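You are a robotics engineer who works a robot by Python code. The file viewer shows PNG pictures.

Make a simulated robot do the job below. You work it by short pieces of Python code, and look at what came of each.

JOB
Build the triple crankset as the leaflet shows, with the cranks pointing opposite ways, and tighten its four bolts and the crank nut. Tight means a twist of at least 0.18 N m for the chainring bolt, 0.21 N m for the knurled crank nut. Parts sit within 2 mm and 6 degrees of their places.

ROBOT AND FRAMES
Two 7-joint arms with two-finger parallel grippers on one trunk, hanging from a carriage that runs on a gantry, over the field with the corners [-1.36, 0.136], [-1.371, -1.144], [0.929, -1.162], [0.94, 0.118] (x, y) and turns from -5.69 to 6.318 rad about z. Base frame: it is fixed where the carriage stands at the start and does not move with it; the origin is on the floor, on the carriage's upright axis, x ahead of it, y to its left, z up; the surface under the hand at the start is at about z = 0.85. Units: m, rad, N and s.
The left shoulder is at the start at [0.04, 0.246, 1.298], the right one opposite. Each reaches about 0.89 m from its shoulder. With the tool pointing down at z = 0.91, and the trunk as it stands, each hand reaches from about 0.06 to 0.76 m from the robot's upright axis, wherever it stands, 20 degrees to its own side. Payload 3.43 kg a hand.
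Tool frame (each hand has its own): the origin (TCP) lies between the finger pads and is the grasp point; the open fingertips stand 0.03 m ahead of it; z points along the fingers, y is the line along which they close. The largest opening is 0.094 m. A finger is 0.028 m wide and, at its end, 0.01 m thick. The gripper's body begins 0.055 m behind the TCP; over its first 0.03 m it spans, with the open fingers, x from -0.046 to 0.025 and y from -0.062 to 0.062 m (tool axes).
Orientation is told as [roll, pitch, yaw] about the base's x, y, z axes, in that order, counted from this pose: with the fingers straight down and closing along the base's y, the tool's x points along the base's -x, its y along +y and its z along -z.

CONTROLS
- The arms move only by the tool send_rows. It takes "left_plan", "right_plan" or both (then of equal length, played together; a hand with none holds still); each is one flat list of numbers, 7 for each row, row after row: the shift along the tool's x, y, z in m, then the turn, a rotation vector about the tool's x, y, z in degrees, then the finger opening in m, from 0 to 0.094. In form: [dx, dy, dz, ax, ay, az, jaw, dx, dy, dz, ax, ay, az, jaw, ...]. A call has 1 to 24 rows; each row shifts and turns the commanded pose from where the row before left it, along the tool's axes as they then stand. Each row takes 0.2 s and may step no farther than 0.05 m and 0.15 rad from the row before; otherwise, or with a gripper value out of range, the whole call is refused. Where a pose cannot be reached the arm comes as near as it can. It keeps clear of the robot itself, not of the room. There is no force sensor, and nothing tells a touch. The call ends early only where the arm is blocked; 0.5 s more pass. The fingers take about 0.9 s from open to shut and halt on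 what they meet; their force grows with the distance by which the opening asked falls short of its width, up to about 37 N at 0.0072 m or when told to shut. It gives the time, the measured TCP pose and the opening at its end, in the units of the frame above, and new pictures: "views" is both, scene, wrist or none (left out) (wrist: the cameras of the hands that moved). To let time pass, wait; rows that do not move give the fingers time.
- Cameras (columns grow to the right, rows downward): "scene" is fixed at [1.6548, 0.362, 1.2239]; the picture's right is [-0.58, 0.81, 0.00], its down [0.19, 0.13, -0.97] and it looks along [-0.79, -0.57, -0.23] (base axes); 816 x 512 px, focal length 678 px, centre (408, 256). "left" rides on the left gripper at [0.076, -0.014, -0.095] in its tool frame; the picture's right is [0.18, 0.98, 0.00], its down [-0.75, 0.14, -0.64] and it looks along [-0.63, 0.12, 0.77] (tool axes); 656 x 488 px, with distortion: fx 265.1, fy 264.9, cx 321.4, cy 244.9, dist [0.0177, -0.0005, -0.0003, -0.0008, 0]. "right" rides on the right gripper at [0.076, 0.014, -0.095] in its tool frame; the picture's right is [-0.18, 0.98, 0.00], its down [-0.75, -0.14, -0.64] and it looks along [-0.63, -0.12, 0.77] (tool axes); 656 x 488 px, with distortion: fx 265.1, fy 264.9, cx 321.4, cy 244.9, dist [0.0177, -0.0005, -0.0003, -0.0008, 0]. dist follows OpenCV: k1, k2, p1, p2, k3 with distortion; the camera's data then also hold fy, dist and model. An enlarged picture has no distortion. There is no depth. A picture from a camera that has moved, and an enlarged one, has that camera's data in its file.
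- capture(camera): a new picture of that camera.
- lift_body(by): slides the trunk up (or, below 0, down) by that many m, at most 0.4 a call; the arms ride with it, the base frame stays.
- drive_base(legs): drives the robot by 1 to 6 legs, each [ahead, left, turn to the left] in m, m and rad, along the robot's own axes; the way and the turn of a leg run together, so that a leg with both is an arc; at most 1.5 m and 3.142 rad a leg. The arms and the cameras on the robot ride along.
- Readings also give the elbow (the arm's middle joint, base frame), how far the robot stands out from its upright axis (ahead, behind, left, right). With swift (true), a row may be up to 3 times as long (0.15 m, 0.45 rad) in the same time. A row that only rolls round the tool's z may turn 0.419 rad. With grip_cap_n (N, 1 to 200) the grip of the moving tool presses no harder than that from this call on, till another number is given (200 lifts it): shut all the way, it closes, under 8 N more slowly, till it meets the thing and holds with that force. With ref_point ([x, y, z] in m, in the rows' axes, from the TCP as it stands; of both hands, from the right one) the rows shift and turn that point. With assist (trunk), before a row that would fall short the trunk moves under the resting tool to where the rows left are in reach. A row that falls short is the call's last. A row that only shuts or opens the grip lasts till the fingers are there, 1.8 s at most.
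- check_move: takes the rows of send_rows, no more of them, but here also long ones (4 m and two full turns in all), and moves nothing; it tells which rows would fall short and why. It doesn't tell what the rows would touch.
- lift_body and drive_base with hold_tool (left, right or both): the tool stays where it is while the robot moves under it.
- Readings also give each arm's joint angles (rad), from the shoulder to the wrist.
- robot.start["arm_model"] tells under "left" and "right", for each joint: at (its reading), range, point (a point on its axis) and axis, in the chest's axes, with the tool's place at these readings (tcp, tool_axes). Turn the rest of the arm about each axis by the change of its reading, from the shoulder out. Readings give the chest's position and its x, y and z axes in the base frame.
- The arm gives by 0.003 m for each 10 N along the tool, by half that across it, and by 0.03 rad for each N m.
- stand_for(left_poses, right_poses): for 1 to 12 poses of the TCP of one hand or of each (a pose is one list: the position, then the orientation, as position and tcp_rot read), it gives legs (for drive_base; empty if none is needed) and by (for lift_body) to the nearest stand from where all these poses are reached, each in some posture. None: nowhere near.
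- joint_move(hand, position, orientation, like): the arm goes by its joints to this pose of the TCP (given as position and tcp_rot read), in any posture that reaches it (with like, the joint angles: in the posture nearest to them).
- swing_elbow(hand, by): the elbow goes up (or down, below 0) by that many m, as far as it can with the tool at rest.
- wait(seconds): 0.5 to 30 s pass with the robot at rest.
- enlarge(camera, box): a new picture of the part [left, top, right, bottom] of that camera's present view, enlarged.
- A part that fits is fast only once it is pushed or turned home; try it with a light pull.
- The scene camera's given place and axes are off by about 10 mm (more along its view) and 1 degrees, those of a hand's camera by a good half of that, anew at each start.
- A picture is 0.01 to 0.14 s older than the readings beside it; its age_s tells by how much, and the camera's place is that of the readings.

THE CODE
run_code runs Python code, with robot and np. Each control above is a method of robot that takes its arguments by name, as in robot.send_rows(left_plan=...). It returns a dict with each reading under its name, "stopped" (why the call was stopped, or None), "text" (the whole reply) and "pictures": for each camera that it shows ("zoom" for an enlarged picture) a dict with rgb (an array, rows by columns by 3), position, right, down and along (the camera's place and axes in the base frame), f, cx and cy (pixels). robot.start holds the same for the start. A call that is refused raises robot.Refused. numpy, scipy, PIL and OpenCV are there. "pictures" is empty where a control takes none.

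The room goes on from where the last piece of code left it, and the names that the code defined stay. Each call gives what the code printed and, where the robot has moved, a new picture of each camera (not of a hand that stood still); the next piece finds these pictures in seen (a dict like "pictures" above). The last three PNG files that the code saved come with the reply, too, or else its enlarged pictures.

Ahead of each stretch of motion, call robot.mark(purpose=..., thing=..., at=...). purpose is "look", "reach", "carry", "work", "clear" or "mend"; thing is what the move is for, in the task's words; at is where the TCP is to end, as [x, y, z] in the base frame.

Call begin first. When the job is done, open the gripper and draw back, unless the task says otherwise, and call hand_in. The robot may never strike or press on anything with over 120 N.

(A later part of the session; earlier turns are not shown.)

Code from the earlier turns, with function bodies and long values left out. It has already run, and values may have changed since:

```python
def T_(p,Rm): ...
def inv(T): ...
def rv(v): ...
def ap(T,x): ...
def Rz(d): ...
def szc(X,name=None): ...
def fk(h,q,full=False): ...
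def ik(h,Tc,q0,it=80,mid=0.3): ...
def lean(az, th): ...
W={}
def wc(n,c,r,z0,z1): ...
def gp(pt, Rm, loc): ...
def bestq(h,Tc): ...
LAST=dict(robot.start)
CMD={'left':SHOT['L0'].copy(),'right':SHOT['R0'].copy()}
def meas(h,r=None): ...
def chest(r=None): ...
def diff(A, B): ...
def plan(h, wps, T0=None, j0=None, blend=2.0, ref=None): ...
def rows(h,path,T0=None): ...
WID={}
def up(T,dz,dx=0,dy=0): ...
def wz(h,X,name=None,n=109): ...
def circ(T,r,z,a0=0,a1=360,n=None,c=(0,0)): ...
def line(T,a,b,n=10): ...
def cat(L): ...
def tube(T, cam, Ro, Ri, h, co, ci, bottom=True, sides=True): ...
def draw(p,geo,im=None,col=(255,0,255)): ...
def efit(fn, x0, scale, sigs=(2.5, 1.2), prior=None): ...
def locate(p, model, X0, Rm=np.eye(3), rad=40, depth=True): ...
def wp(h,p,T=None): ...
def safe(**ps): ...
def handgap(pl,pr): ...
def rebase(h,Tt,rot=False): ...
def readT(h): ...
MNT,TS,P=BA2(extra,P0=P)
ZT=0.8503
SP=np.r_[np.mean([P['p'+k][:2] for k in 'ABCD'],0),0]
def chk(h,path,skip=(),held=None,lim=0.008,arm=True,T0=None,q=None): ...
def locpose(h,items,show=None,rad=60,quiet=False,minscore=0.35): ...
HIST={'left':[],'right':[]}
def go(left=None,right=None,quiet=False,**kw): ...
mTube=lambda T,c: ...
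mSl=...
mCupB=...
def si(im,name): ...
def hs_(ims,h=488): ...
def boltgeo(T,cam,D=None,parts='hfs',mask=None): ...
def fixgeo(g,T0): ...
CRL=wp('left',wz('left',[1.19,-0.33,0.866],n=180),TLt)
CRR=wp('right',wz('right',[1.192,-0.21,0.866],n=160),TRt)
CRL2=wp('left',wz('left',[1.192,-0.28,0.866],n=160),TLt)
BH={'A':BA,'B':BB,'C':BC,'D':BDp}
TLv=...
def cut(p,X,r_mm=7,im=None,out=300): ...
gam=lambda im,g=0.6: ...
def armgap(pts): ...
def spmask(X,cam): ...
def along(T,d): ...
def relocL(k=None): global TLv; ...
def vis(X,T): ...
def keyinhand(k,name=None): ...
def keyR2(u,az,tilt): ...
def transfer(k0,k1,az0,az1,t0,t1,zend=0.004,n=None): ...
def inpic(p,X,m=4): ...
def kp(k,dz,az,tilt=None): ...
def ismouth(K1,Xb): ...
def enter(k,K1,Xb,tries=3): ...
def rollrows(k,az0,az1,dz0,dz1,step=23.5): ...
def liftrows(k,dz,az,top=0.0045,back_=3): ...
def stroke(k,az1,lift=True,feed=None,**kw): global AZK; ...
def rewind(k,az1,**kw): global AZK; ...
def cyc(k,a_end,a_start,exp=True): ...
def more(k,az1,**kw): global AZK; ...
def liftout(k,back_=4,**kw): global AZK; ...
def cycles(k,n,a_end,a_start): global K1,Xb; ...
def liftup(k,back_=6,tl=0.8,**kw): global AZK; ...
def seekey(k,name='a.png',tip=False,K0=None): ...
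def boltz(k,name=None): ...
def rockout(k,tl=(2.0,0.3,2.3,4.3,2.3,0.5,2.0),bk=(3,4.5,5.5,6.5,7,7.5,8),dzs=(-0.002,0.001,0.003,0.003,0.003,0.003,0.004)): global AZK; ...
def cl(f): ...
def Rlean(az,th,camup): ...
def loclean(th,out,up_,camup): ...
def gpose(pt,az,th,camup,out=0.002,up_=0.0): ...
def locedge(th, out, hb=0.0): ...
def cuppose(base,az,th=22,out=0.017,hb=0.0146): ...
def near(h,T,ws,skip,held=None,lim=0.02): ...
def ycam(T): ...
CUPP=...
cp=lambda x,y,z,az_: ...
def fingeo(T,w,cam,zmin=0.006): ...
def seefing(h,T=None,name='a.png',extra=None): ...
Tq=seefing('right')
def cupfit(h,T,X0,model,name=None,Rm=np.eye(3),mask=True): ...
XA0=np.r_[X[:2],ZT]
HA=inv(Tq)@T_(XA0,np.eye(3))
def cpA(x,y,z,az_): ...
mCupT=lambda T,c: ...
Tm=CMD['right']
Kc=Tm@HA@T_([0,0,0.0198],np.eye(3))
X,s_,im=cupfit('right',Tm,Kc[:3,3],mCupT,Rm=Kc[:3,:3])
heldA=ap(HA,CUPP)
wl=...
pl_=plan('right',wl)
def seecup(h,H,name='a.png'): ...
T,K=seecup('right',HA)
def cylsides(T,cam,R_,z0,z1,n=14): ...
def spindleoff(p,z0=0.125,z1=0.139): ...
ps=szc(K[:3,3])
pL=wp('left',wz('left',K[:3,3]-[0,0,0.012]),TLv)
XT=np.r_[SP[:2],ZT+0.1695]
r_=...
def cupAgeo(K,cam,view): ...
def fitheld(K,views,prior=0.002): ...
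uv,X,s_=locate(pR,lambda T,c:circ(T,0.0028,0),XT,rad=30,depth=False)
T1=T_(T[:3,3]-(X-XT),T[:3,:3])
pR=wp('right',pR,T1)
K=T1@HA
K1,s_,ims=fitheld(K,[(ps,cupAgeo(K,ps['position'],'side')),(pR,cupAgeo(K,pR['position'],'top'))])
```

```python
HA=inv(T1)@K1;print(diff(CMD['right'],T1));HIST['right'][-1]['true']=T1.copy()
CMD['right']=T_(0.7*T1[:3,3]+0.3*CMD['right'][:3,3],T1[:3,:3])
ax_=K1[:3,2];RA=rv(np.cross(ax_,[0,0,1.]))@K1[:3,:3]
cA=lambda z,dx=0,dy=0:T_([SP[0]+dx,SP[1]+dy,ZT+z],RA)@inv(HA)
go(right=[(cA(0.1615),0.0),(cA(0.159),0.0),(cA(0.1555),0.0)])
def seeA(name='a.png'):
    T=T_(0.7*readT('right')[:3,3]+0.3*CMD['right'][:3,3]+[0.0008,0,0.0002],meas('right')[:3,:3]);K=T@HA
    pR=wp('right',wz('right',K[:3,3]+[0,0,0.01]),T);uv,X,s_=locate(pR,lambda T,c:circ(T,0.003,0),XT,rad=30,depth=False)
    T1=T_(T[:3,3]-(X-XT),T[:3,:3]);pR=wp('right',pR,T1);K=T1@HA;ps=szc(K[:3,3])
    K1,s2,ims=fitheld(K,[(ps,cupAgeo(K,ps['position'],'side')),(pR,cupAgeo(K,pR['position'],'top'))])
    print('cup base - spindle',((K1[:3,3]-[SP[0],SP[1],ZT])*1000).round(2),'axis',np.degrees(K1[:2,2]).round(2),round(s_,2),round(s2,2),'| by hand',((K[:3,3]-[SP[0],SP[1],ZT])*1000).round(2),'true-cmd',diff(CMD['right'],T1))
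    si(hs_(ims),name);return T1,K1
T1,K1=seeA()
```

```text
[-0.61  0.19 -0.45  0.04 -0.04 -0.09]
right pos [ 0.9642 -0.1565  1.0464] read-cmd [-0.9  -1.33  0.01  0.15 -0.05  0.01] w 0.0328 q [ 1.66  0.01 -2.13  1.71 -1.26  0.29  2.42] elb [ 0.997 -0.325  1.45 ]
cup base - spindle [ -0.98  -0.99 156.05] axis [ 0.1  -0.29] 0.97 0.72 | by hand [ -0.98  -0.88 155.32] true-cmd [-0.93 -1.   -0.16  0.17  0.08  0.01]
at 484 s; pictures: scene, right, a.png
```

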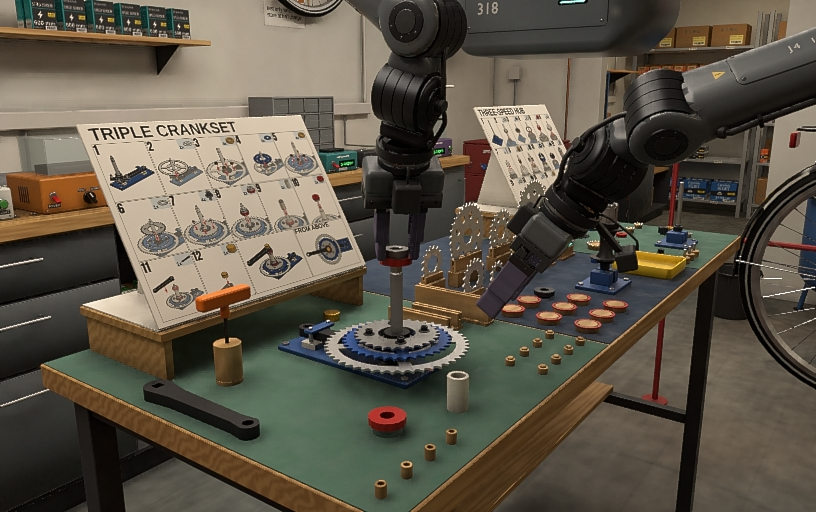

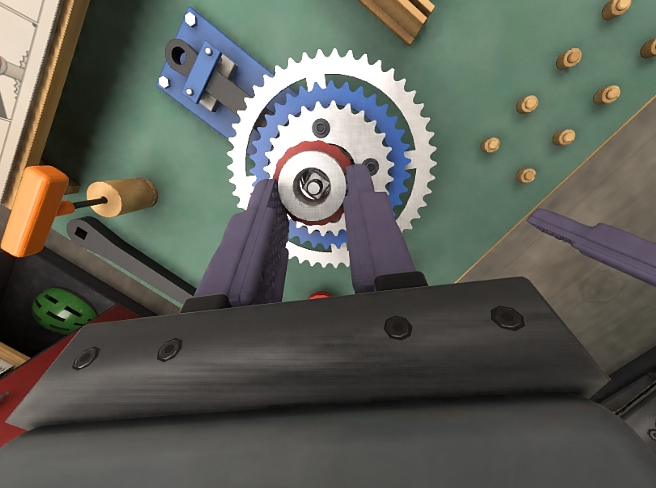

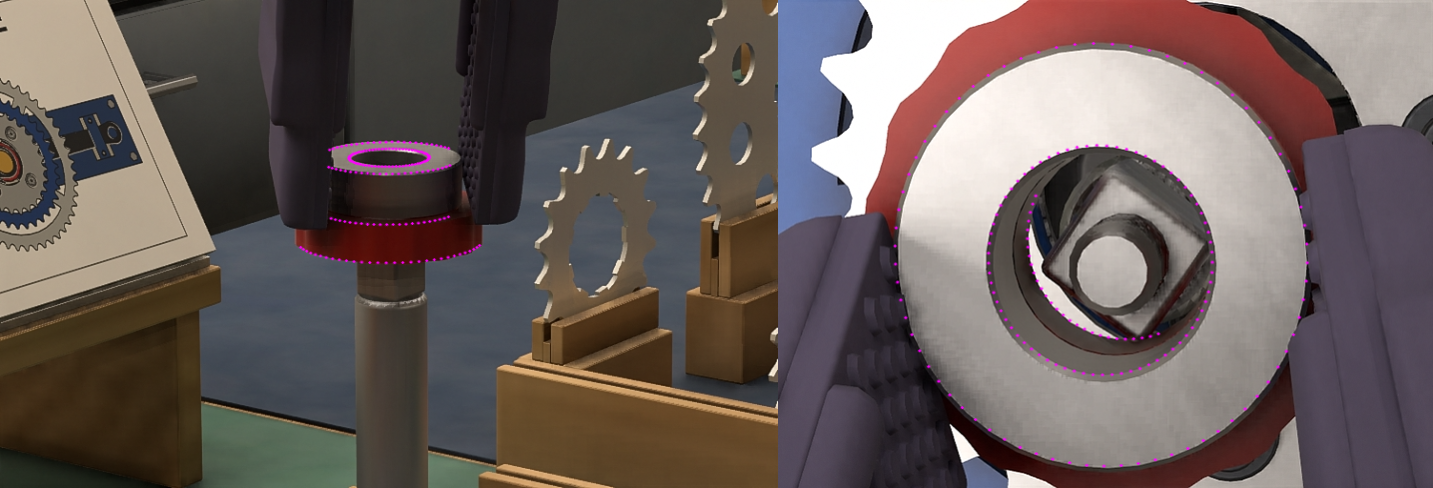

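```python
HIST['right'][-1]['true']=T1.copy();CMD['right']=T_(0.6*T1[:3,3]+0.4*CMD['right'][:3,3],CMD['right'][:3,:3])
go(right=[(cA(0.153),0.0),(cA(0.147),0.0),(cA(0.1425),0.0),(cA(0.139),0.0)])
T1,K1=seeA()
```

```text
right pos [ 0.9638 -0.1556  1.0294] read-cmd [-1.08 -0.6  -0.08  0.15  0.09  0.07] w 0.0328 q [ 1.64 -0.01 -2.17  1.68 -1.23  0.28  2.41] elb [ 0.999 -0.32   1.442]
cup base - spindle [ -0.09   0.45 140.54] axis [ 0.99 -0.45] 0.96 0.63 | by hand [  0.12  -0.12 139.22] true-cmd [ 0.2  -0.21  0.22  0.13  0.12  0.01]
at 485 s; pictures: scene, right, a.png
```

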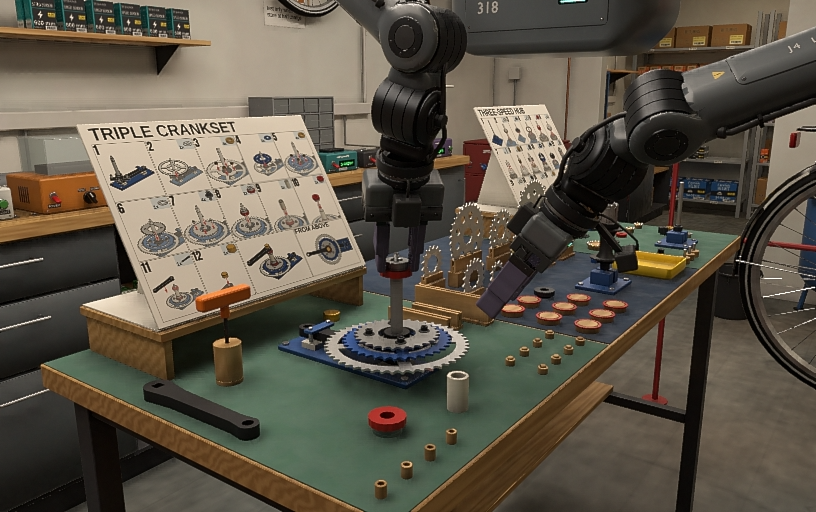

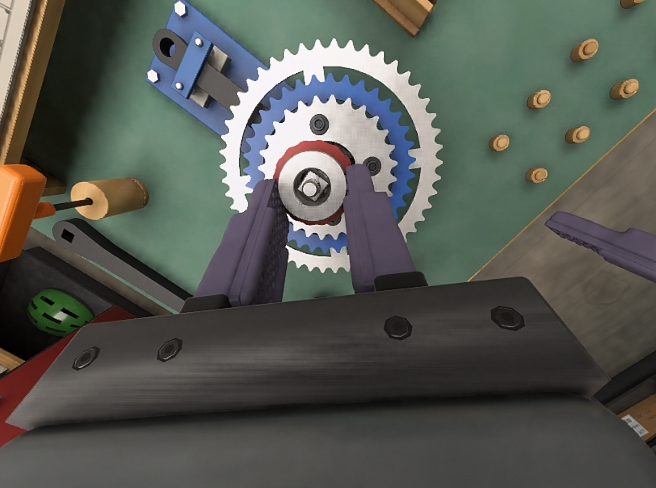

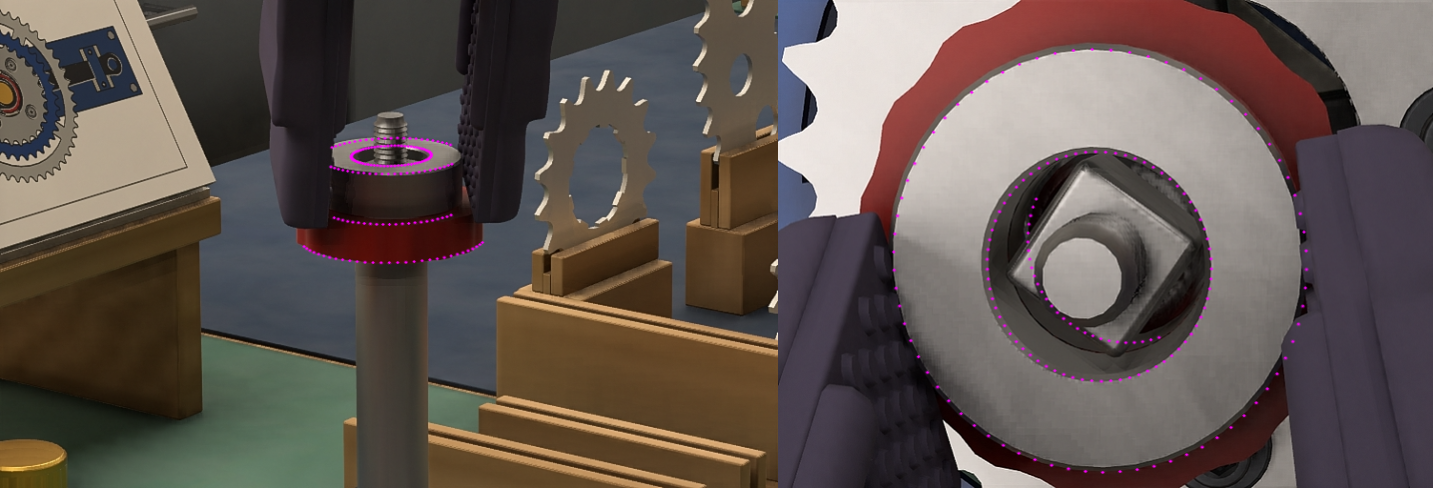

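```python
HIST['right'][-1]['true']=T1.copy();CMD['right']=T_(0.4*T1[:3,3]+0.6*CMD['right'][:3,3],CMD['right'][:3,:3])
pl_=plan('right',[(cA(0.125),0.01),(cA(0.068),0.02),(cA(0.0588),0.006)],blend=1.0)
print(chk('right',pl_,skip=('table',)),handgap([(TLv,0.07)],pl_))
go(right=pl_)
T=T_(0.7*readT('right')[:3,3]+0.3*CMD['right'][:3,3]+[0.0008,0,0.0002],meas('right')[:3,:3]);K=T@HA;ps=szc(K[:3,3]);relocL();pL=wp('left',wz('left',K[:3,3]),TLv)
K1,s2,ims=fitheld(K,[(ps,cupAgeo(K,ps['position'],'side')),(pL,cupAgeo(K,pL['position'],'side'))])
print('cup base - spindle',((K1[:3,3]-[SP[0],SP[1],ZT])*1000).round(2),'axis',np.degrees(K1[:2,2]).round(2),round(s2,2))
si(hs_(ims),'a.png')
```

```text
right 7 rows; near: [(-0.7, 0, 'fing', 'spindle'), (3.8, 0, 'fing', 'thread'), (6.1, 6, 'body', 'spindle'), (6.7, 6, 'fing', 'smallon'), (7.1, 6, 'fing', 'hub')] | arm gap 0.075 thread, ik err 0.0000, margin 0.24 [ 1.48 -0.08 -2.28  1.48 -1.15  0.22  2.34]
(-0.7, np.float64(0.07471732518296983), np.float64(5.043249774126666e-08)) 0.05540094745304145
right pos [ 0.9644 -0.1553  0.9505] read-cmd [-0.29 -0.34  0.95 -0.12  0.25  0.08] w 0.0328 q [ 1.47 -0.07 -2.26  1.47 -1.17  0.22  2.33] elb [ 0.99  -0.3    1.381]
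cup base - spindle [ 0.4   0.19 60.41] axis [-0.03  0.98] 0.41
at 487 s; pictures: scene, right, a.png
```

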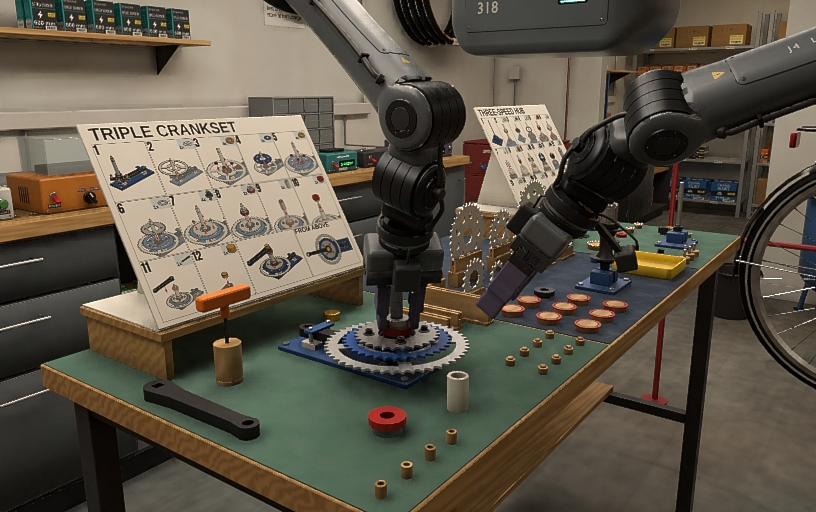

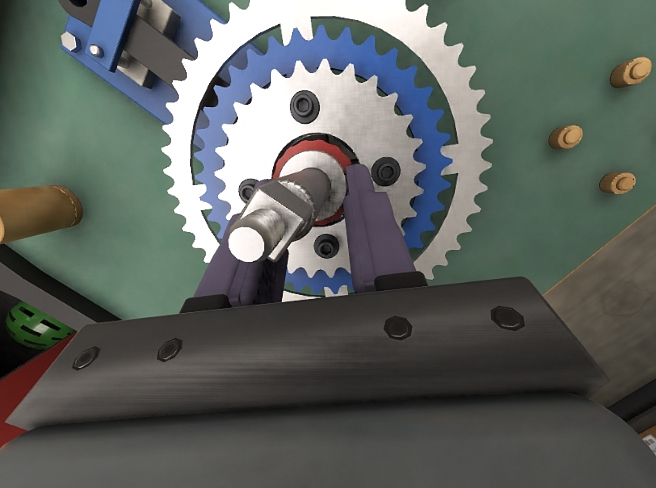

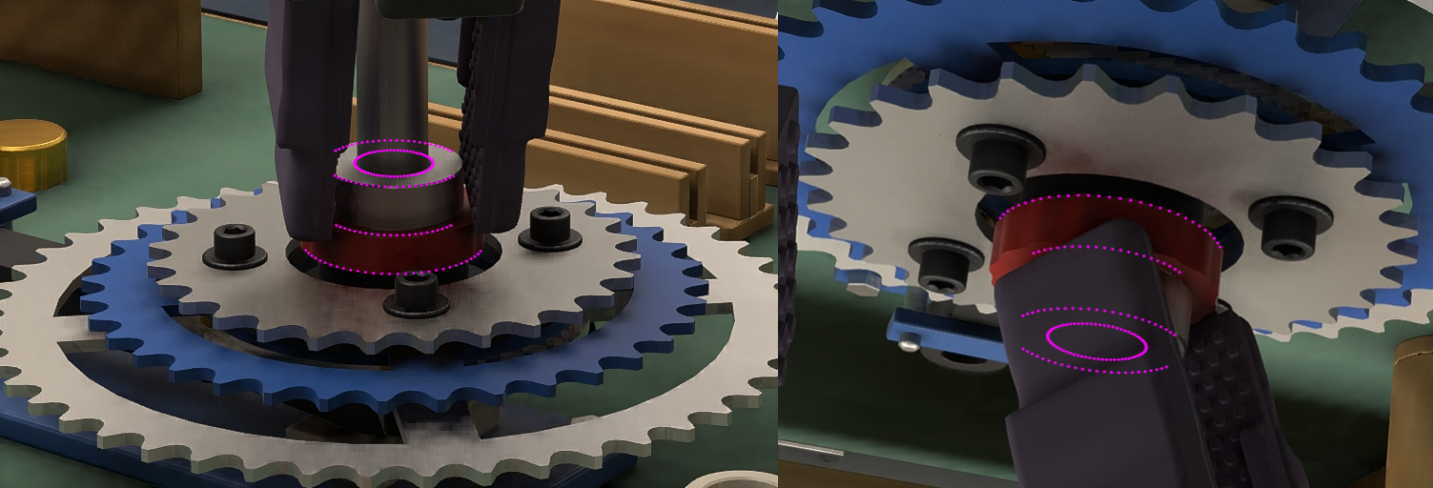

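```python
WID['right']=0.0328;print(WID)
def cpose(base,az,th,hb,xo=0.0):
    # th>0: camera on the low side; the part's axis crosses the pads' bottom edge at tool x=xo, hb above the base
    t=np.radians(th);u=np.array([-np.sin(t),0,-np.cos(t)]);return gp(base,lean(az,th),np.array([xo,0,0.03])-hb*u)
XS0=np.r_[P['sleeve'][:2],ZT];XB0=np.r_[P['cupB'][:2],ZT]
qL=np.array(LAST['left_joint angles']);print(qL.round(2),chest()[:3,3]);C0=chest()
for az_,th in ((100,15),(115,15),(100,25),(115,25),(130,20),(85,20)):
    out=[]
    for nm,b_,hb in (('sl',XS0,0.022),('sltop',np.r_[SP[:2],ZT+0.18],0.022),('slset',np.r_[SP[:2],ZT+0.0795],0.022),('cB',XB0,0.008),('cBtop',np.r_[SP[:2],ZT+0.18],0.008)):
        T=cpose(b_,az_,th,hb);q_,e_,m_=ik('left',inv(C0)@T,qL,it=80,mid=0.3);out.append('%s m%.2f%s'%(nm,m_,'' if e_<1e-3 else ' e%.3f'%e_))
    print(az_,th,out,near('left',cpose(XS0,az_,th,0.022),(0.046,0.025),('sleeve','table')),near('left',cpose(XB0,az_,th,0.008),(0.06,0.043),('cupB','sleeve')))
for y0 in (-0.29,-0.30,-0.31):
  for th in (15,22):
    T=cpose([1.192,y0,ZT],-90,-th,0.0015+0.014*np.sin(np.radians(th)));q_,m_=bestq('right',inv(C0)@T);T2=up(T,0.143,SP[0]-1.192,SP[1]+0.369);q2,m2=bestq('right',inv(C0)@T2)
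    print(y0,th,'m%.2f'%m_,np.round(q_,1),armgap(ap(C0,fk('right',q_,True)[1])),near('right',T,(0.05,0.024),('crank','table')),'| m%.2f'%m2,np.round(q2,1))
si(hs_([CRL['rgb'],CRL2['rgb'],CRR['rgb']]),'a.png')
```

```text
{'right': 0.0328, 'left': 0}
[ 0.95  0.96 -1.72  2.16 -0.56 -0.37  0.96] [ 0.6195 -0.1018  1.4375]
100 15 ['sl m0.53', 'sltop m0.43', 'slset m0.43', 'cB m0.53', 'cBtop m0.43'] [('fing:bigon', 11.6)] [('fing:table', 4.4)]
115 15 ['sl m0.54', 'sltop m0.40', 'slset m0.40', 'cB m0.55', 'cBtop m0.40'] [('fing:bigon', 5.3)] [('fing:table', 4.4)]
100 25 ['sl m0.70', 'sltop m0.44', 'slset m0.54', 'cB m0.66', 'cBtop m0.47'] [('fing:bigon', 13.2)] [('fing:table', 2.1)]
115 25 ['sl m0.74', 'sltop m0.41', 'slset m0.52', 'cB m0.73', 'cBtop m0.43'] [('fing:bigon', 7.1)] [('fing:table', 2.1)]
130 20 ['sl m0.68', 'sltop m0.36', 'slset m0.37', 'cB m0.66', 'cBtop m0.35'] [('fing:bigon', 1.9)] [('fing:table', 3.2)]
85 20 ['sl m0.57', 'sltop m0.48', 'slset m0.49', 'cB m0.55', 'cBtop m0.48'] [] [('fing:table', 3.2)]
-0.29 15 m0.37 [ 0.9  0.1 -1.   0.5 -1.1 -1.   0. ] (np.float64(0.0767835818765622), 'keyhandle') [('cam:keyhandle', 13.3)] | m0.18 [ 1.6 -0.2 -2.1  1.7 -1.2  0.1  1.9]
-0.29 22 m0.43 [ 0.8  0.  -0.8  0.5 -0.9 -1.3 -0.2] (np.float64(0.08407043336431569), 'keyhandle') [('cam:keyhandle', 18.7)] | m0.06 [ 1.6 -0.3 -2.2  1.6 -1.3  0.2  1.9]
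-0.3 15 m0.35 [ 0.9  0.1 -1.   0.5 -1.1 -0.9  0. ] (np.float64(0.0701889541019417), 'keyhandle') [('cam:keyhandle', 16.1)] | m0.20 [ 1.6 -0.2 -2.1  1.7 -1.2  0.1  1.9]
-0.3 22 m0.45 [ 0.8  0.  -0.8  0.5 -0.9 -1.2 -0.2] (np.float64(0.07967227800916224), 'keyhandle') [('cam:keyhandle', 18.7)] | m0.08 [ 1.7 -0.3 -2.2  1.6 -1.3  0.2  1.9]
-0.31 15 m0.33 [ 1.   0.1 -1.1  0.5 -1.1 -0.8  0.1] (np.float64(0.06405082601395097), 'keyhandle') [('body:keyhandle', 16.7)] | m0.23 [ 1.7 -0.2 -2.2  1.7 -1.2  0.1  1.9]
-0.31 22 m0.47 [ 0.9  0.1 -0.8  0.5 -1.  -1.2 -0.1] (np.float64(0.07472120840208052), 'keyhandle') [('cam:keyhandle', 18.9)] | m0.11 [ 1.7 -0.3 -2.2  1.6 -1.3  0.2  1.9]
at 487 s; pictures: a.png
```

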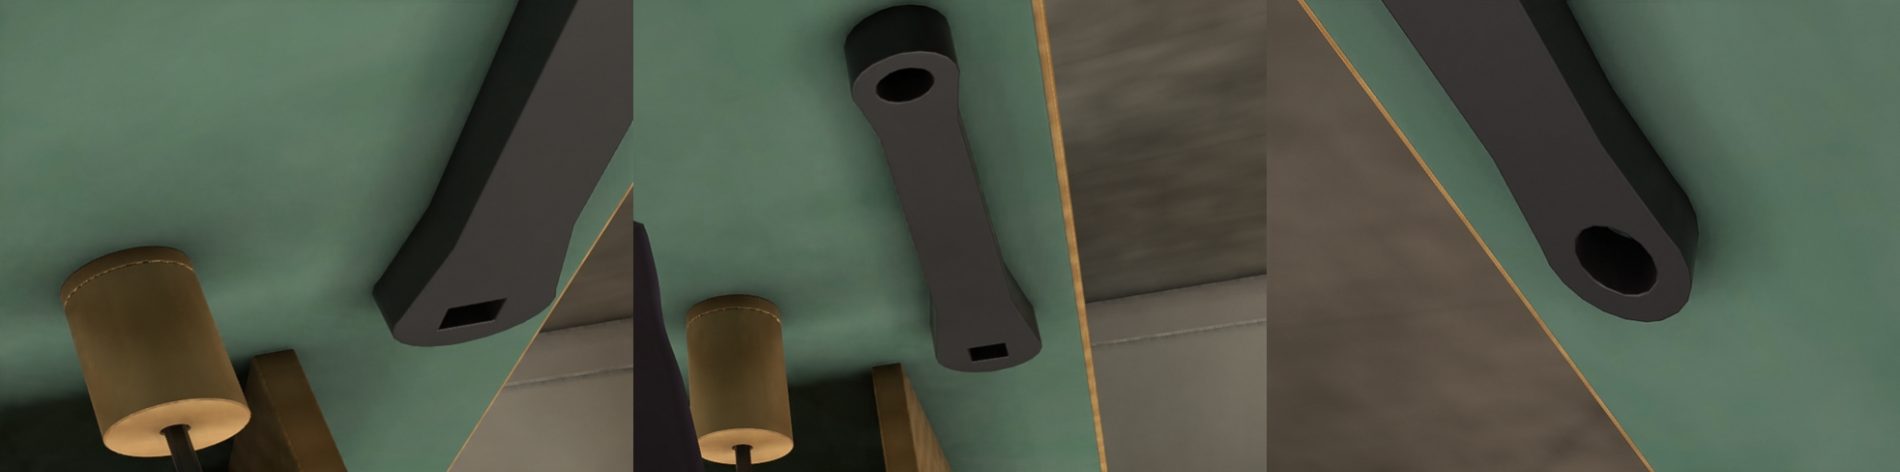

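```python
wc('cupAon',SP[:2],0.017,0.0593,0.0795);wc('cupAfl',SP[:2],0.022,0.0593,0.0678)
Tp=cA(0.0575);T0=up(Tp,0.0018)
TgC=cpose([1.192,-0.31,ZT],-90,-15,0.0015+0.014*np.sin(np.radians(15)));TpC=up(TgC,0.05)
pr0=[(Tp,0.0),(Tp,0.0),(up(Tp,0.001),0.042),(T0,0.046)]
pr1=plan('right',[(along(T0,-0.05),0.025),(T_([1.06,-0.15,1.02],lean(-120,-20)),0.042),(T_([1.18,-0.23,0.99],lean(-95,-15)),0.042),(TpC,0.035)],T0=T0,j0=0.046)
WID['right']=0;r_=chk('right',pr0[2:]+pr1,skip=('cupAon','cupAfl'));print([(i,near('right',T,(j,),(),None,0.012)[:2]) for i,(T,j) in enumerate(pr1)])
relocL();rebase('left',TLv,True)
TgS=cpose(XS0,95,22,0.022);TpS=along(TgS,-0.04)
pl0=[(CMD['left'],0.07)]*4+plan('left',[(up(TpS,0.012,-0.01),0.03,0.05),(TpS,0.015,0.046)])
print(chk('left',pl0),handgap(pl0,pr1),len(pr1),len(pl0))
print(robot.check_move(right_plan=rows('right',pr0+pr1))['text'])
```

```text
right 15 rows; near: [(1.8, 0, 'fing', 'spindle'), (6.0, 0, 'body', 'spindle'), (6.2, 0, 'fing', 'smallon'), (6.2, 1, 'fing', 'headC'), (6.3, 0, 'fing', 'thread'), (7.3, 0, 'fing', 'headA'), (7.4, 0, 'fing', 'hub')] | arm gap 0.074 thread, ik err 0.0000, margin 0.00 [ 1.48  0.01 -2.57  0.95 -0.89  0.32  1.11]
[(0, [('fing:cupAon', 6.1), ('fing:cupAfl', 8.6)]), (1, []), (2, []), (3, []), (4, []), (5, []), (6, []), (7, []), (8, []), (9, []), (10, []), (11, []), (12, [])]
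left 10 rows; near: [] | arm gap 0.181 thread, ik err 0.0000, margin 0.35 [ 1.05  0.69 -1.74  1.81 -0.79 -0.31  0.99]
(99, np.float64(0.18097791100516591), np.float64(2.710116502723762e-08)) 0.05500115788982987 13 10
every row is in reach
at 487 s; pictures: scene, 2375_zoom.png, 2376_zoom.png, 2377_zoom.png
```

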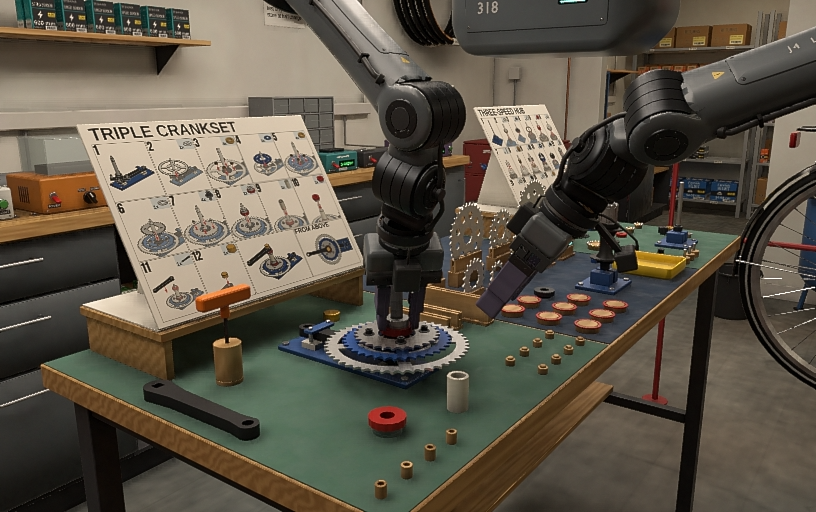

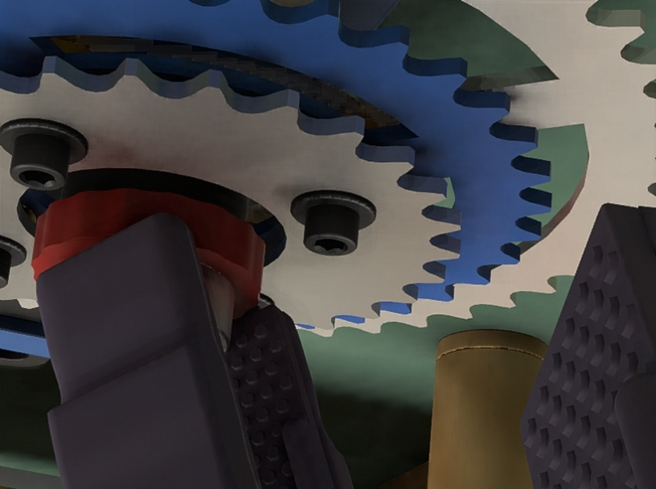

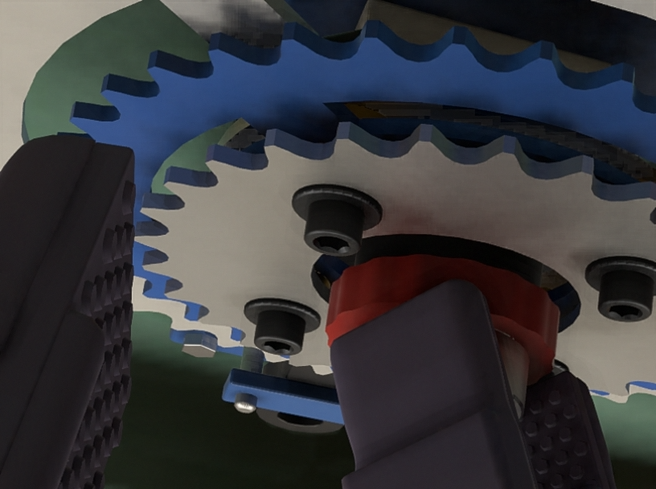

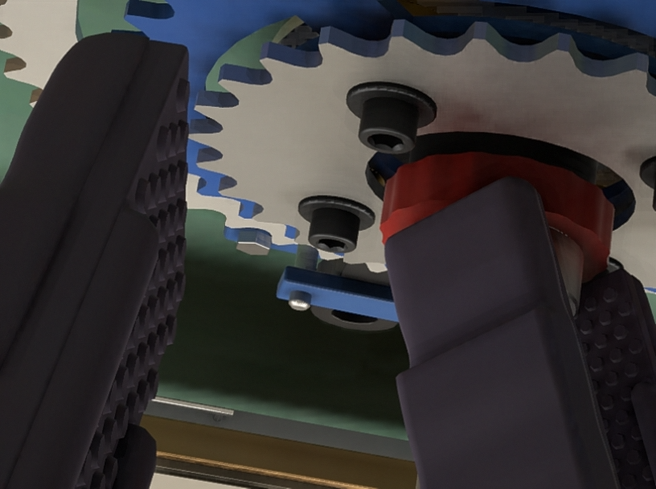

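```python
print(diff(readT('left'),TLv))
robot.mark(purpose='clear',thing='first bearing cup, on the hub',at=list(map(float,T0[:3,3])))
go(right=pr0,quiet=True);print(LAST['right_width'],diff(CMD['right'],readT('right')))
robot.mark(purpose='reach',thing='sleeve (left hand) and crank (right hand)',at=list(map(float,TgS[:3,3])))
go(left=pl0,right=pr1)
KA=T_([SP[0],SP[1],ZT+0.06],np.eye(3));ps=szc(KA[:3,3]);K1,s2,ims=fitheld(KA,[(ps,cupAgeo(KA,ps['position'],'side'))],prior=0.02)
def zfit(p,geo,K):
    m_=fixgeo(geo,K);d=K[:3,3]-p['position'];u=np.cross(d,[0,0,1.]);u/=np.linalg.norm(u)
    x_,s_=efit(lambda x:[(p,m_(T_(K[:3,3]+u*x[0]+[0,0,x[1]],K[:3,:3])))],np.zeros(2),[3e-4,3e-4],sigs=(5,2.5,1.2));K1=T_(K[:3,3]+u*x_[0]+[0,0,x_[1]],K[:3,:3]);return x_,s_,draw(p,m_(K1))
x_,s_,im=zfit(ps,cupAgeo(KA,ps['position'],'side'),KA);print('cupA side, z',x_*1000+[0,60],s_);si(im,'a.png')
```

```text
[ 0.75  0.44  0.16 -0.12  0.06  0.13]
0.0456 [ 0.66  0.39 -0.69 -0.21 -0.13  0.09]
left pos [ 0.9954 -0.0151  0.9381] read-cmd [-0.21  0.04  0.93  0.04 -0.04  0.21] w 0.046 q [ 1.04  0.69 -1.73  1.82 -0.8  -0.32  1.  ] elb [0.904 0.336 1.294]
right pos [ 1.1928 -0.3004  0.9327] read-cmd [ 1.8   1.74 -1.39  0.16  0.05  0.37] w 0.0456 q [ 1.37  0.09 -2.25  0.84 -1.1   0.12  0.87] elb [ 0.988 -0.354  1.35 ]
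cupA side, z [-0.078  60.0337] 0.5863994235967237
at 492 s; pictures: scene, right, left, a.png
```

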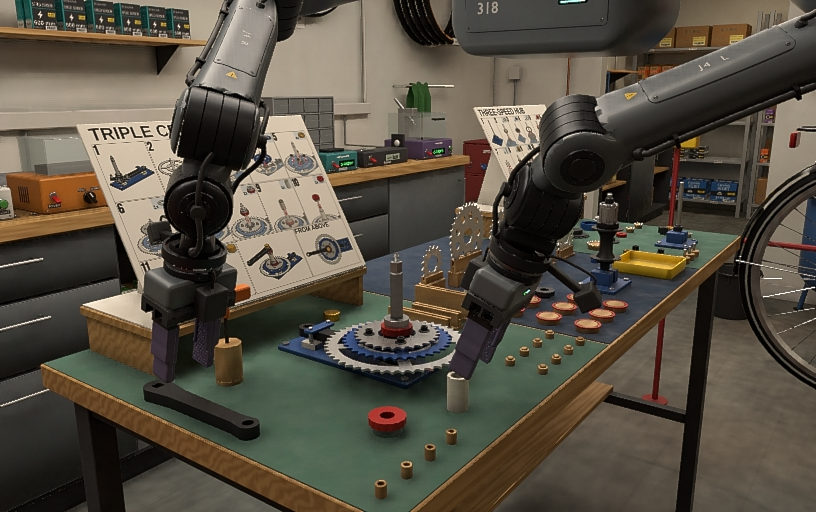

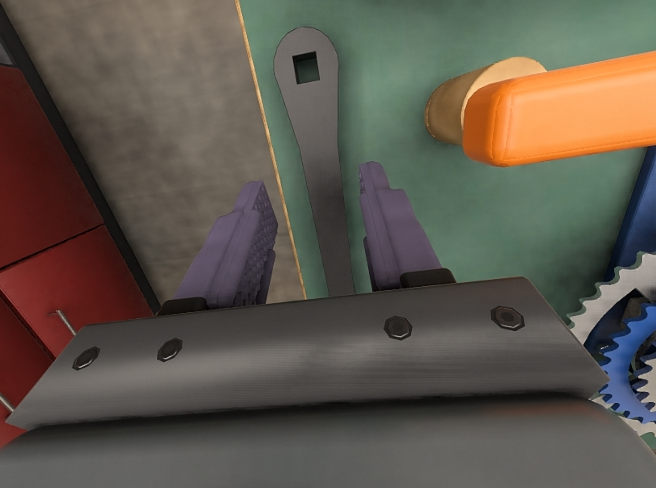

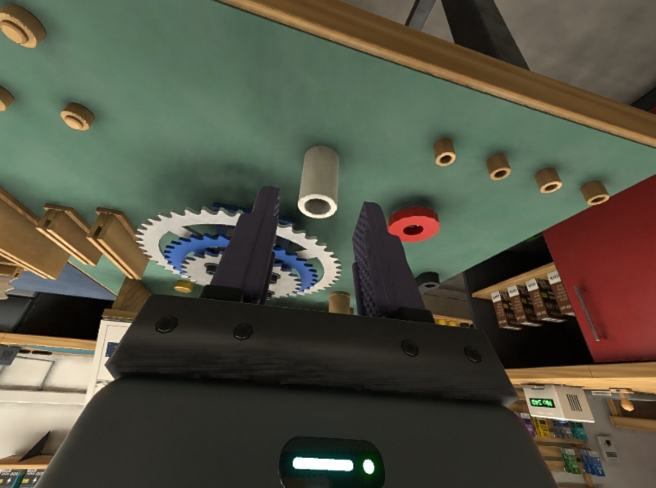

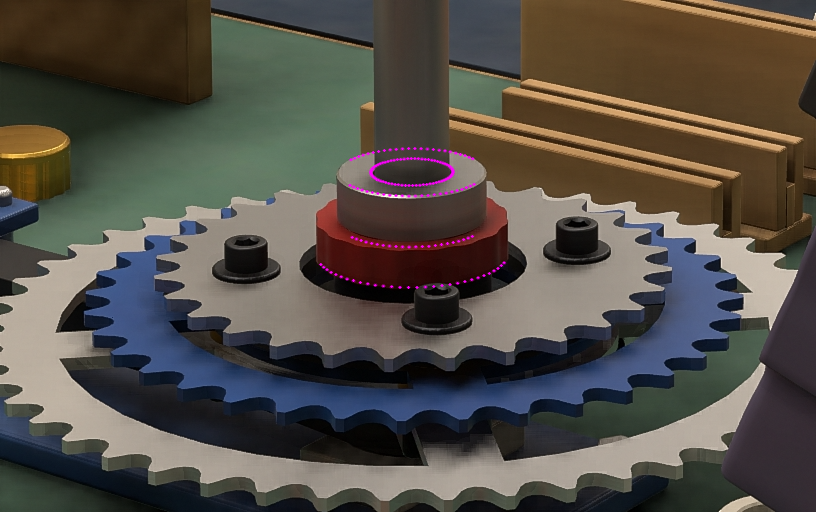

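```python
Tt,obs=locpose('left',[('sleeve',P['sleeve'],mSl),('cupB',P['cupB'],mCupB)]+[(n,P[n],mTube) for n in P if n.startswith('tube')][:4],'a.png',rad=30)
HIST['left'][-1]['true']=Tt.copy();CMD['left']=T_(0.7*Tt[:3,3]+0.3*CMD['left'][:3,3],Tt[:3,:3])
pl_=plan('left',[(TgS,0.014,0.042)],blend=1.0);print(chk('left',pl_,skip=('sleeve',)))
go(left=pl_)
Tg=T_(0.7*readT('left')[:3,3]+0.3*CMD['left'][:3,3],meas('left')[:3,:3])
X,s_,im=cupfit('left',Tg,P['sleeve'],mSl);print(((X-P['sleeve'])*1000).round(2),s_);Tq=seefing('left',T_(Tg[:3,3]-(X-P['sleeve']),Tg[:3,:3]),name='b.png')
```

```text
sleeve [ 0.1  0.3 -0.4] 0.61;  cupB [-0.2  0.3 -0.5] 0.84;res [0.03 0.03] true-cmd [-0.36  0.43  1.4  -0.01 -0.02  0.19] true-read [-0.15  0.39  0.47]
left 4 rows; near: [] | arm gap 0.155 thread, ik err 0.0000, margin 0.68 [ 0.99  0.61 -1.76  1.69 -0.73 -0.32  0.93]
(99, np.float64(0.15521522588003292), np.float64(7.949546548825092e-08))
left pos [ 0.9964 -0.0305  0.8987] read-cmd [-0.41 -0.3  -1.38  0.07  0.2   0.12] w 0.0417 q [ 0.98  0.61 -1.75  1.69 -0.73 -0.32  0.93] elb [0.903 0.315 1.269]
[0.47 0.04 0.11] 0.6430579895023033
finger fit [ 0.27 -0.43  0.11] 0.72 true-cmd [-0.49 -0.67 -0.96  0.09  0.27  0.15]
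at 493 s; pictures: scene, left, a.png, b.png
```

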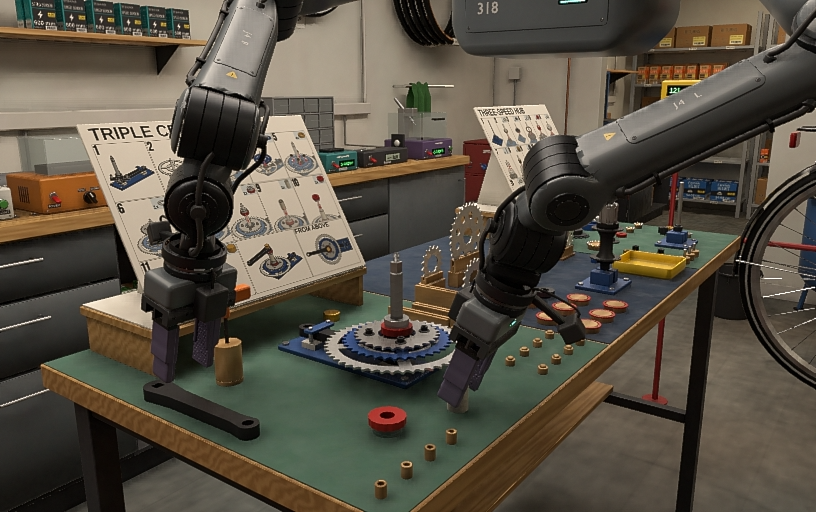

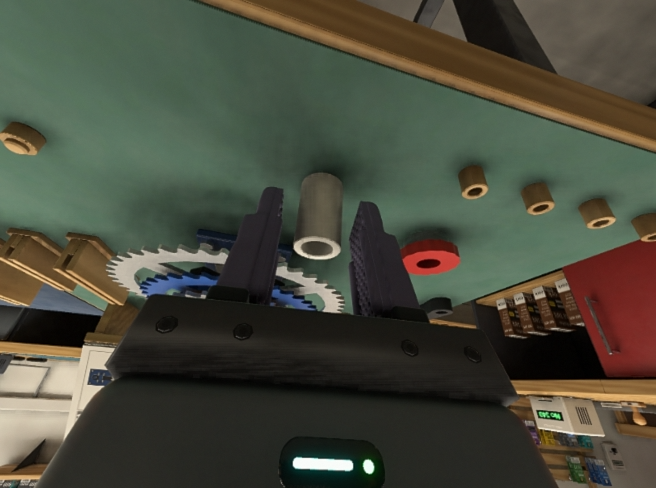

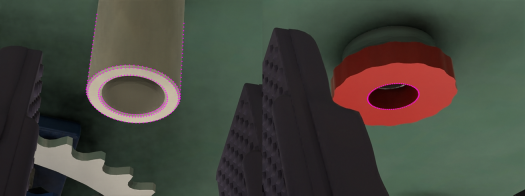

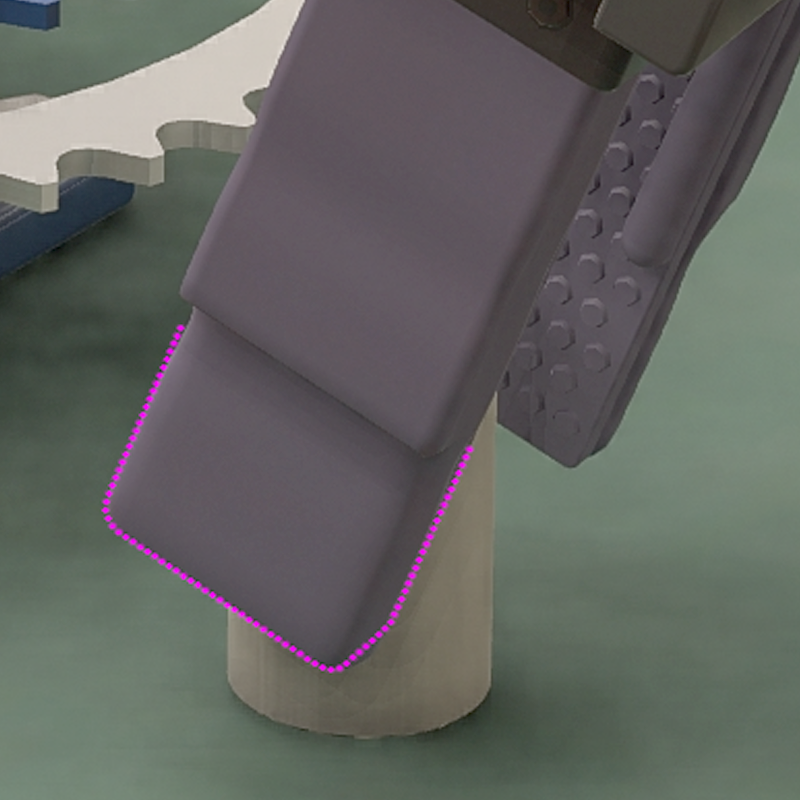

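```python
HIST['left'][-1]['true']=Tq.copy()
go(left=[(CMD['left'],0.0)],grip_cap_n=16);WID['left']=LAST['left_width']
Tq=seefing('left',Tq,name='b.png');X,s_,im=cupfit('left',Tq,P['sleeve'],mSl);print(((X-P['sleeve'])*1000).round(2),s_)
HSl=inv(Tq)@T_(np.r_[X[:2],ZT],np.eye(3));print((HSl[:3,3]*1000).round(2))
CMD['left']=T_(0.6*Tq[:3,3]+0.4*CMD['left'][:3,3],Tq[:3,:3])
SLP=np.vstack([np.c_[0.013*np.cos(np.linspace(0,2*np.pi,30)),0.013*np.sin(np.linspace(0,2*np.pi,30)),np.full(30,z_)] for z_ in (0,0.01,0.02,0.03,0.0435)]);heldS=ap(HSl,SLP);W.pop('sleeve')
cS_=lambda x,y,z,dz_:T_([x,y,ZT+z],Rz(dz_))@inv(HSl)
wl=[(cS_(X[0],X[1],0.03,0),0.02),(cS_(0.995,-0.06,0.12,5),0.042),(cS_(0.972,-0.12,0.186,12),0.042),(cS_(SP[0],SP[1],0.186,15),0.03),(cS_(SP[0],SP[1],0.163,15),0.012)]
pl_=plan('left',wl);r_=chk('left',pl_,skip=('table',),held=heldS);print(handgap(pl_,[(CMD['right'],0.046)]))
assert r_[0]>3 and r_[1]>0.03 and 0.023<LAST['left_width']<0.027 and safe(left=pl_)
robot.mark(purpose='carry',thing='sleeve onto the spindle',at=list(map(float,cS_(SP[0],SP[1],0.08,15)[:3,3])))
go(left=pl_)
def guess(h):return T_(0.7*readT(h)[:3,3]+0.3*CMD[h][:3,3]+([0.0008,0,0.0002] if h=='right' else [0.0002,0,0.0003]),meas(h)[:3,:3])
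T=guess('left');K=T@HSl
si(hs_([gam(szc(K[:3,3])['rgb'],0.7),gam(wz('left',K[:3,3],n=130)['rgb'],0.7)]),'a.png')
```

```text
left pos [ 0.9964 -0.0306  0.8987] read-cmd [-0.56 -0.5  -1.27  0.06  0.18  0.03] w 0.025 q [ 0.98  0.61 -1.75  1.69 -0.73 -0.32  0.93] elb [0.903 0.315 1.269]
finger fit [ 0.03 -0.06  0.05] 0.71 true-cmd [-0.46 -0.74 -0.91  0.09  0.27  0.15]
[-0.6  -0.28  0.27] 0.5207600182279525
[ 8.24  0.09 49.4 ]
left 12 rows; near: [(6.7, 11, 'held', 'spindle')] | arm gap 0.156 thread, ik err 0.0000, margin 0.23 [ 1.19  0.31 -1.61  2.02 -1.19 -0.54  1.89]
0.1759740050642691
left pos [ 0.9474 -0.1561  1.0614] read-cmd [-1.41  0.92 -0.58 -0.07 -0.1  -0.21] w 0.025 q [ 1.2   0.32 -1.62  2.03 -1.18 -0.54  1.89] elb [0.97  0.217 1.313]
at 497 s; pictures: scene, left, b.png, a.png
```

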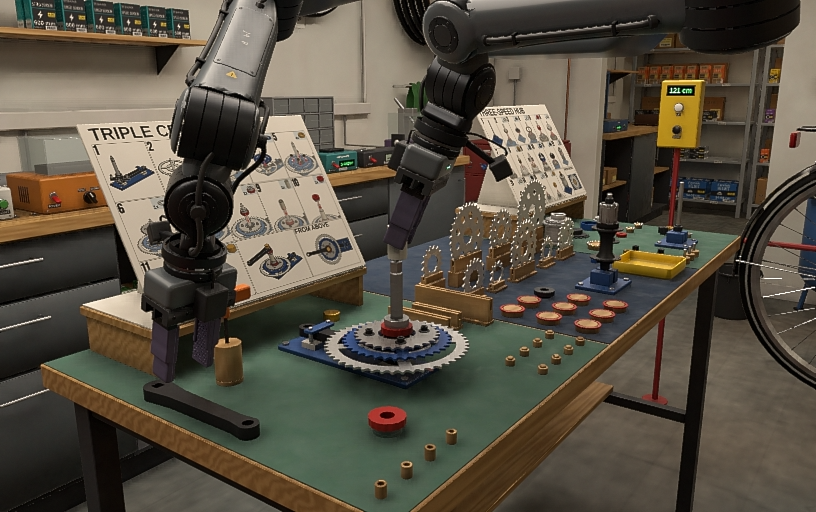

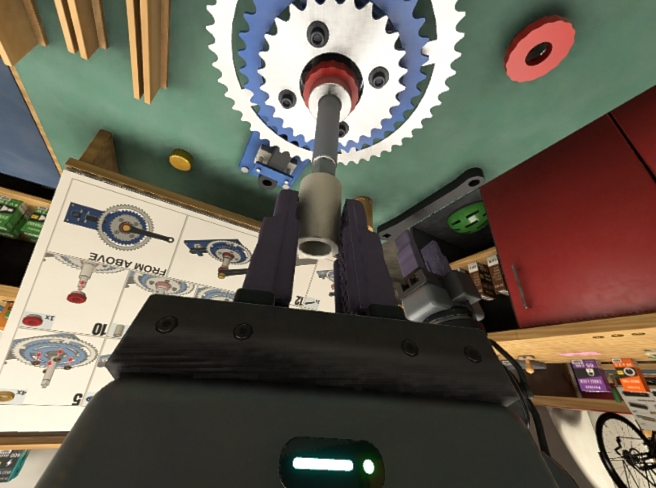

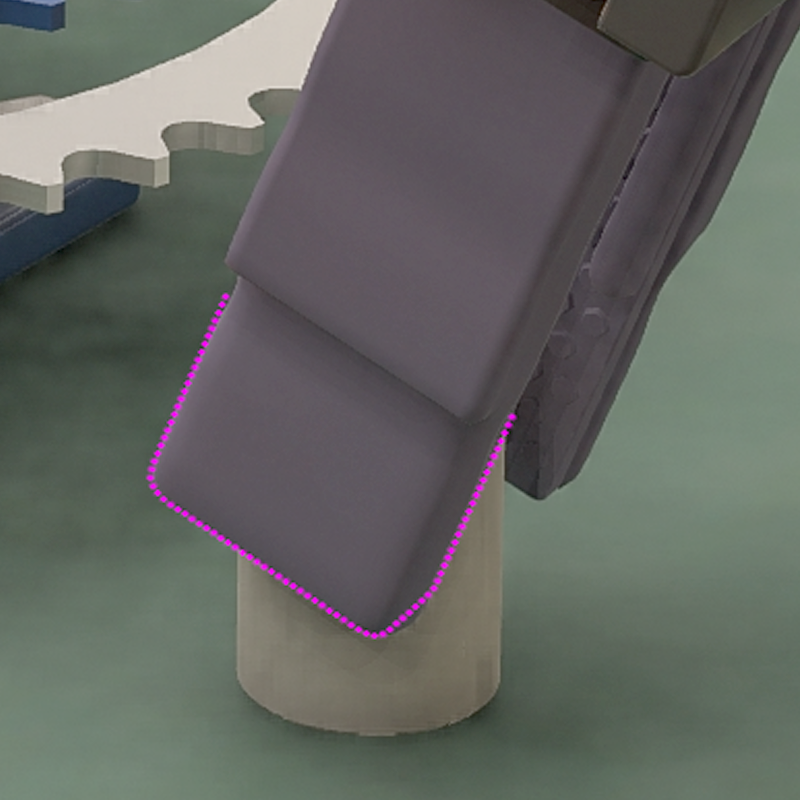

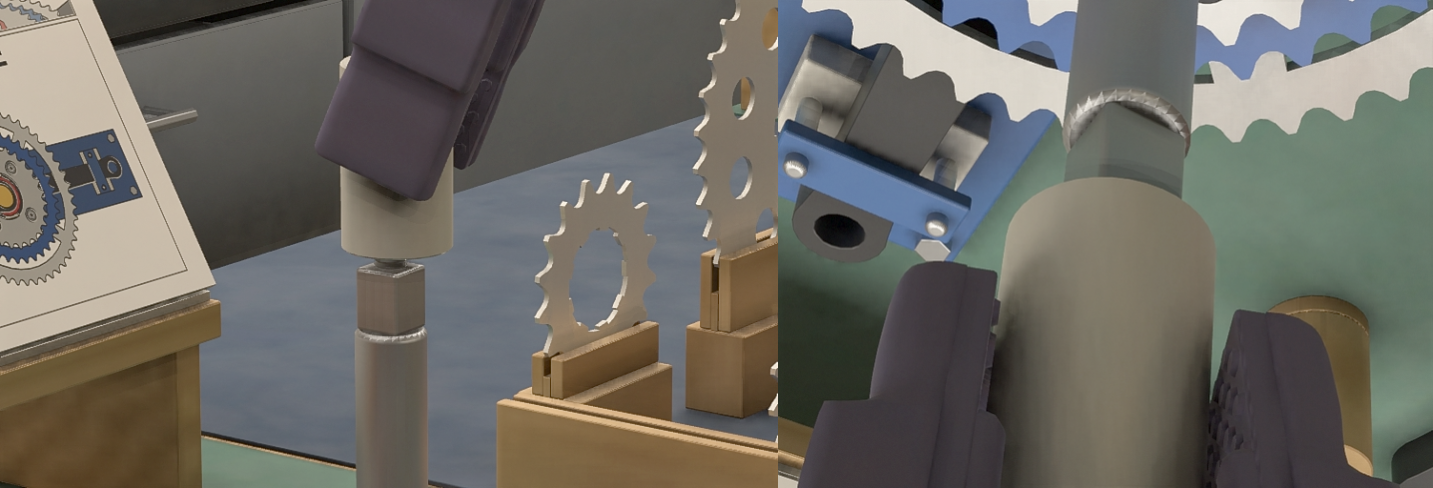

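```python
def handbyspindle(h,T,marks='ABCD',extra=()):
    cam=(T@MNT[h])[:3,3];ms=[]
    for j in marks:
        if spmask(BH[j][None],cam)[0]:
            g=boltgeo(T_(BH[j],np.eye(3)),cam,parts='hf');ms.append(('b'+j,BH[j],fixgeo(g,T_(BH[j],np.eye(3)))))
    T1,obs=locpose(h,ms+list(extra),None,rad=25,quiet=True,minscore=0.5)
    p=wp(h,wz(h,np.r_[SP[:2],ZT+0.135]),T1);o_,s_=spindleoff(p);print('spindle seen off by',(o_*1000).round(2),round(s_,2))
    return T_(T1[:3,3]-o_*(s_>0.4),T1[:3,:3])
def slgeo(K,cam,top=False,z1=0.017):
    c=ap(inv(K),cam);az=np.degrees(np.arctan2(c[1],c[0]));L_=[cylsides(K,cam,0.013,0.001,z1,20),circ(K,0.0128,0.0002,az-75,az+75)]
    if top:L_+=[circ(K,0.0093,0.0435),circ(K,0.0127,0.0435,az-50,az+50),circ(K,0.0127,0.0435,az+130,az+230)]
    return cat(L_)
def seeS(name='a.png'):
    T1=handbyspindle('left',guess('left'),'BCD',[('cupB',P['cupB'],mCupB)]);K=T1@HSl;ps=szc(K[:3,3]);p1=wp('left',wz('left',ap(K,[0,0,0.02]),n=140),T1)
    K1,s2,ims=fitheld(K,[(ps,slgeo(K,ps['position'])),(p1,slgeo(K,p1['position'],True,0.012))])
    print('sleeve base - spindle',((K1[:3,3]-[SP[0],SP[1],ZT])*1000).round(2),'axis',np.degrees(K1[:2,2]).round(2),round(s2,2),'| by hand',((K[:3,3]-[SP[0],SP[1],ZT])*1000).round(2),np.degrees(K[:2,2]).round(2),'true-cmd',diff(CMD['left'],T1))
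    si(hs_(ims),name);return T1,K1
T1,K1=seeS()
```

```text
res [0.09 0.08 0.03 0.05] true-cmd [-0.49  1.43 -0.56 -0.12 -0.07 -0.28] true-read [0.92 0.51 0.03]
spindle seen off by [ 0.5   0.24 -0.  ] 0.79
sleeve base - spindle [ -1.22   1.16 162.77] axis [ 0.51 -0.28] 0.64 | by hand [ -0.99   1.07 162.47] [-0.07  0.12] true-cmd [-1.    1.19 -0.56 -0.12 -0.07 -0.28]
at 497 s; pictures: a.png
```

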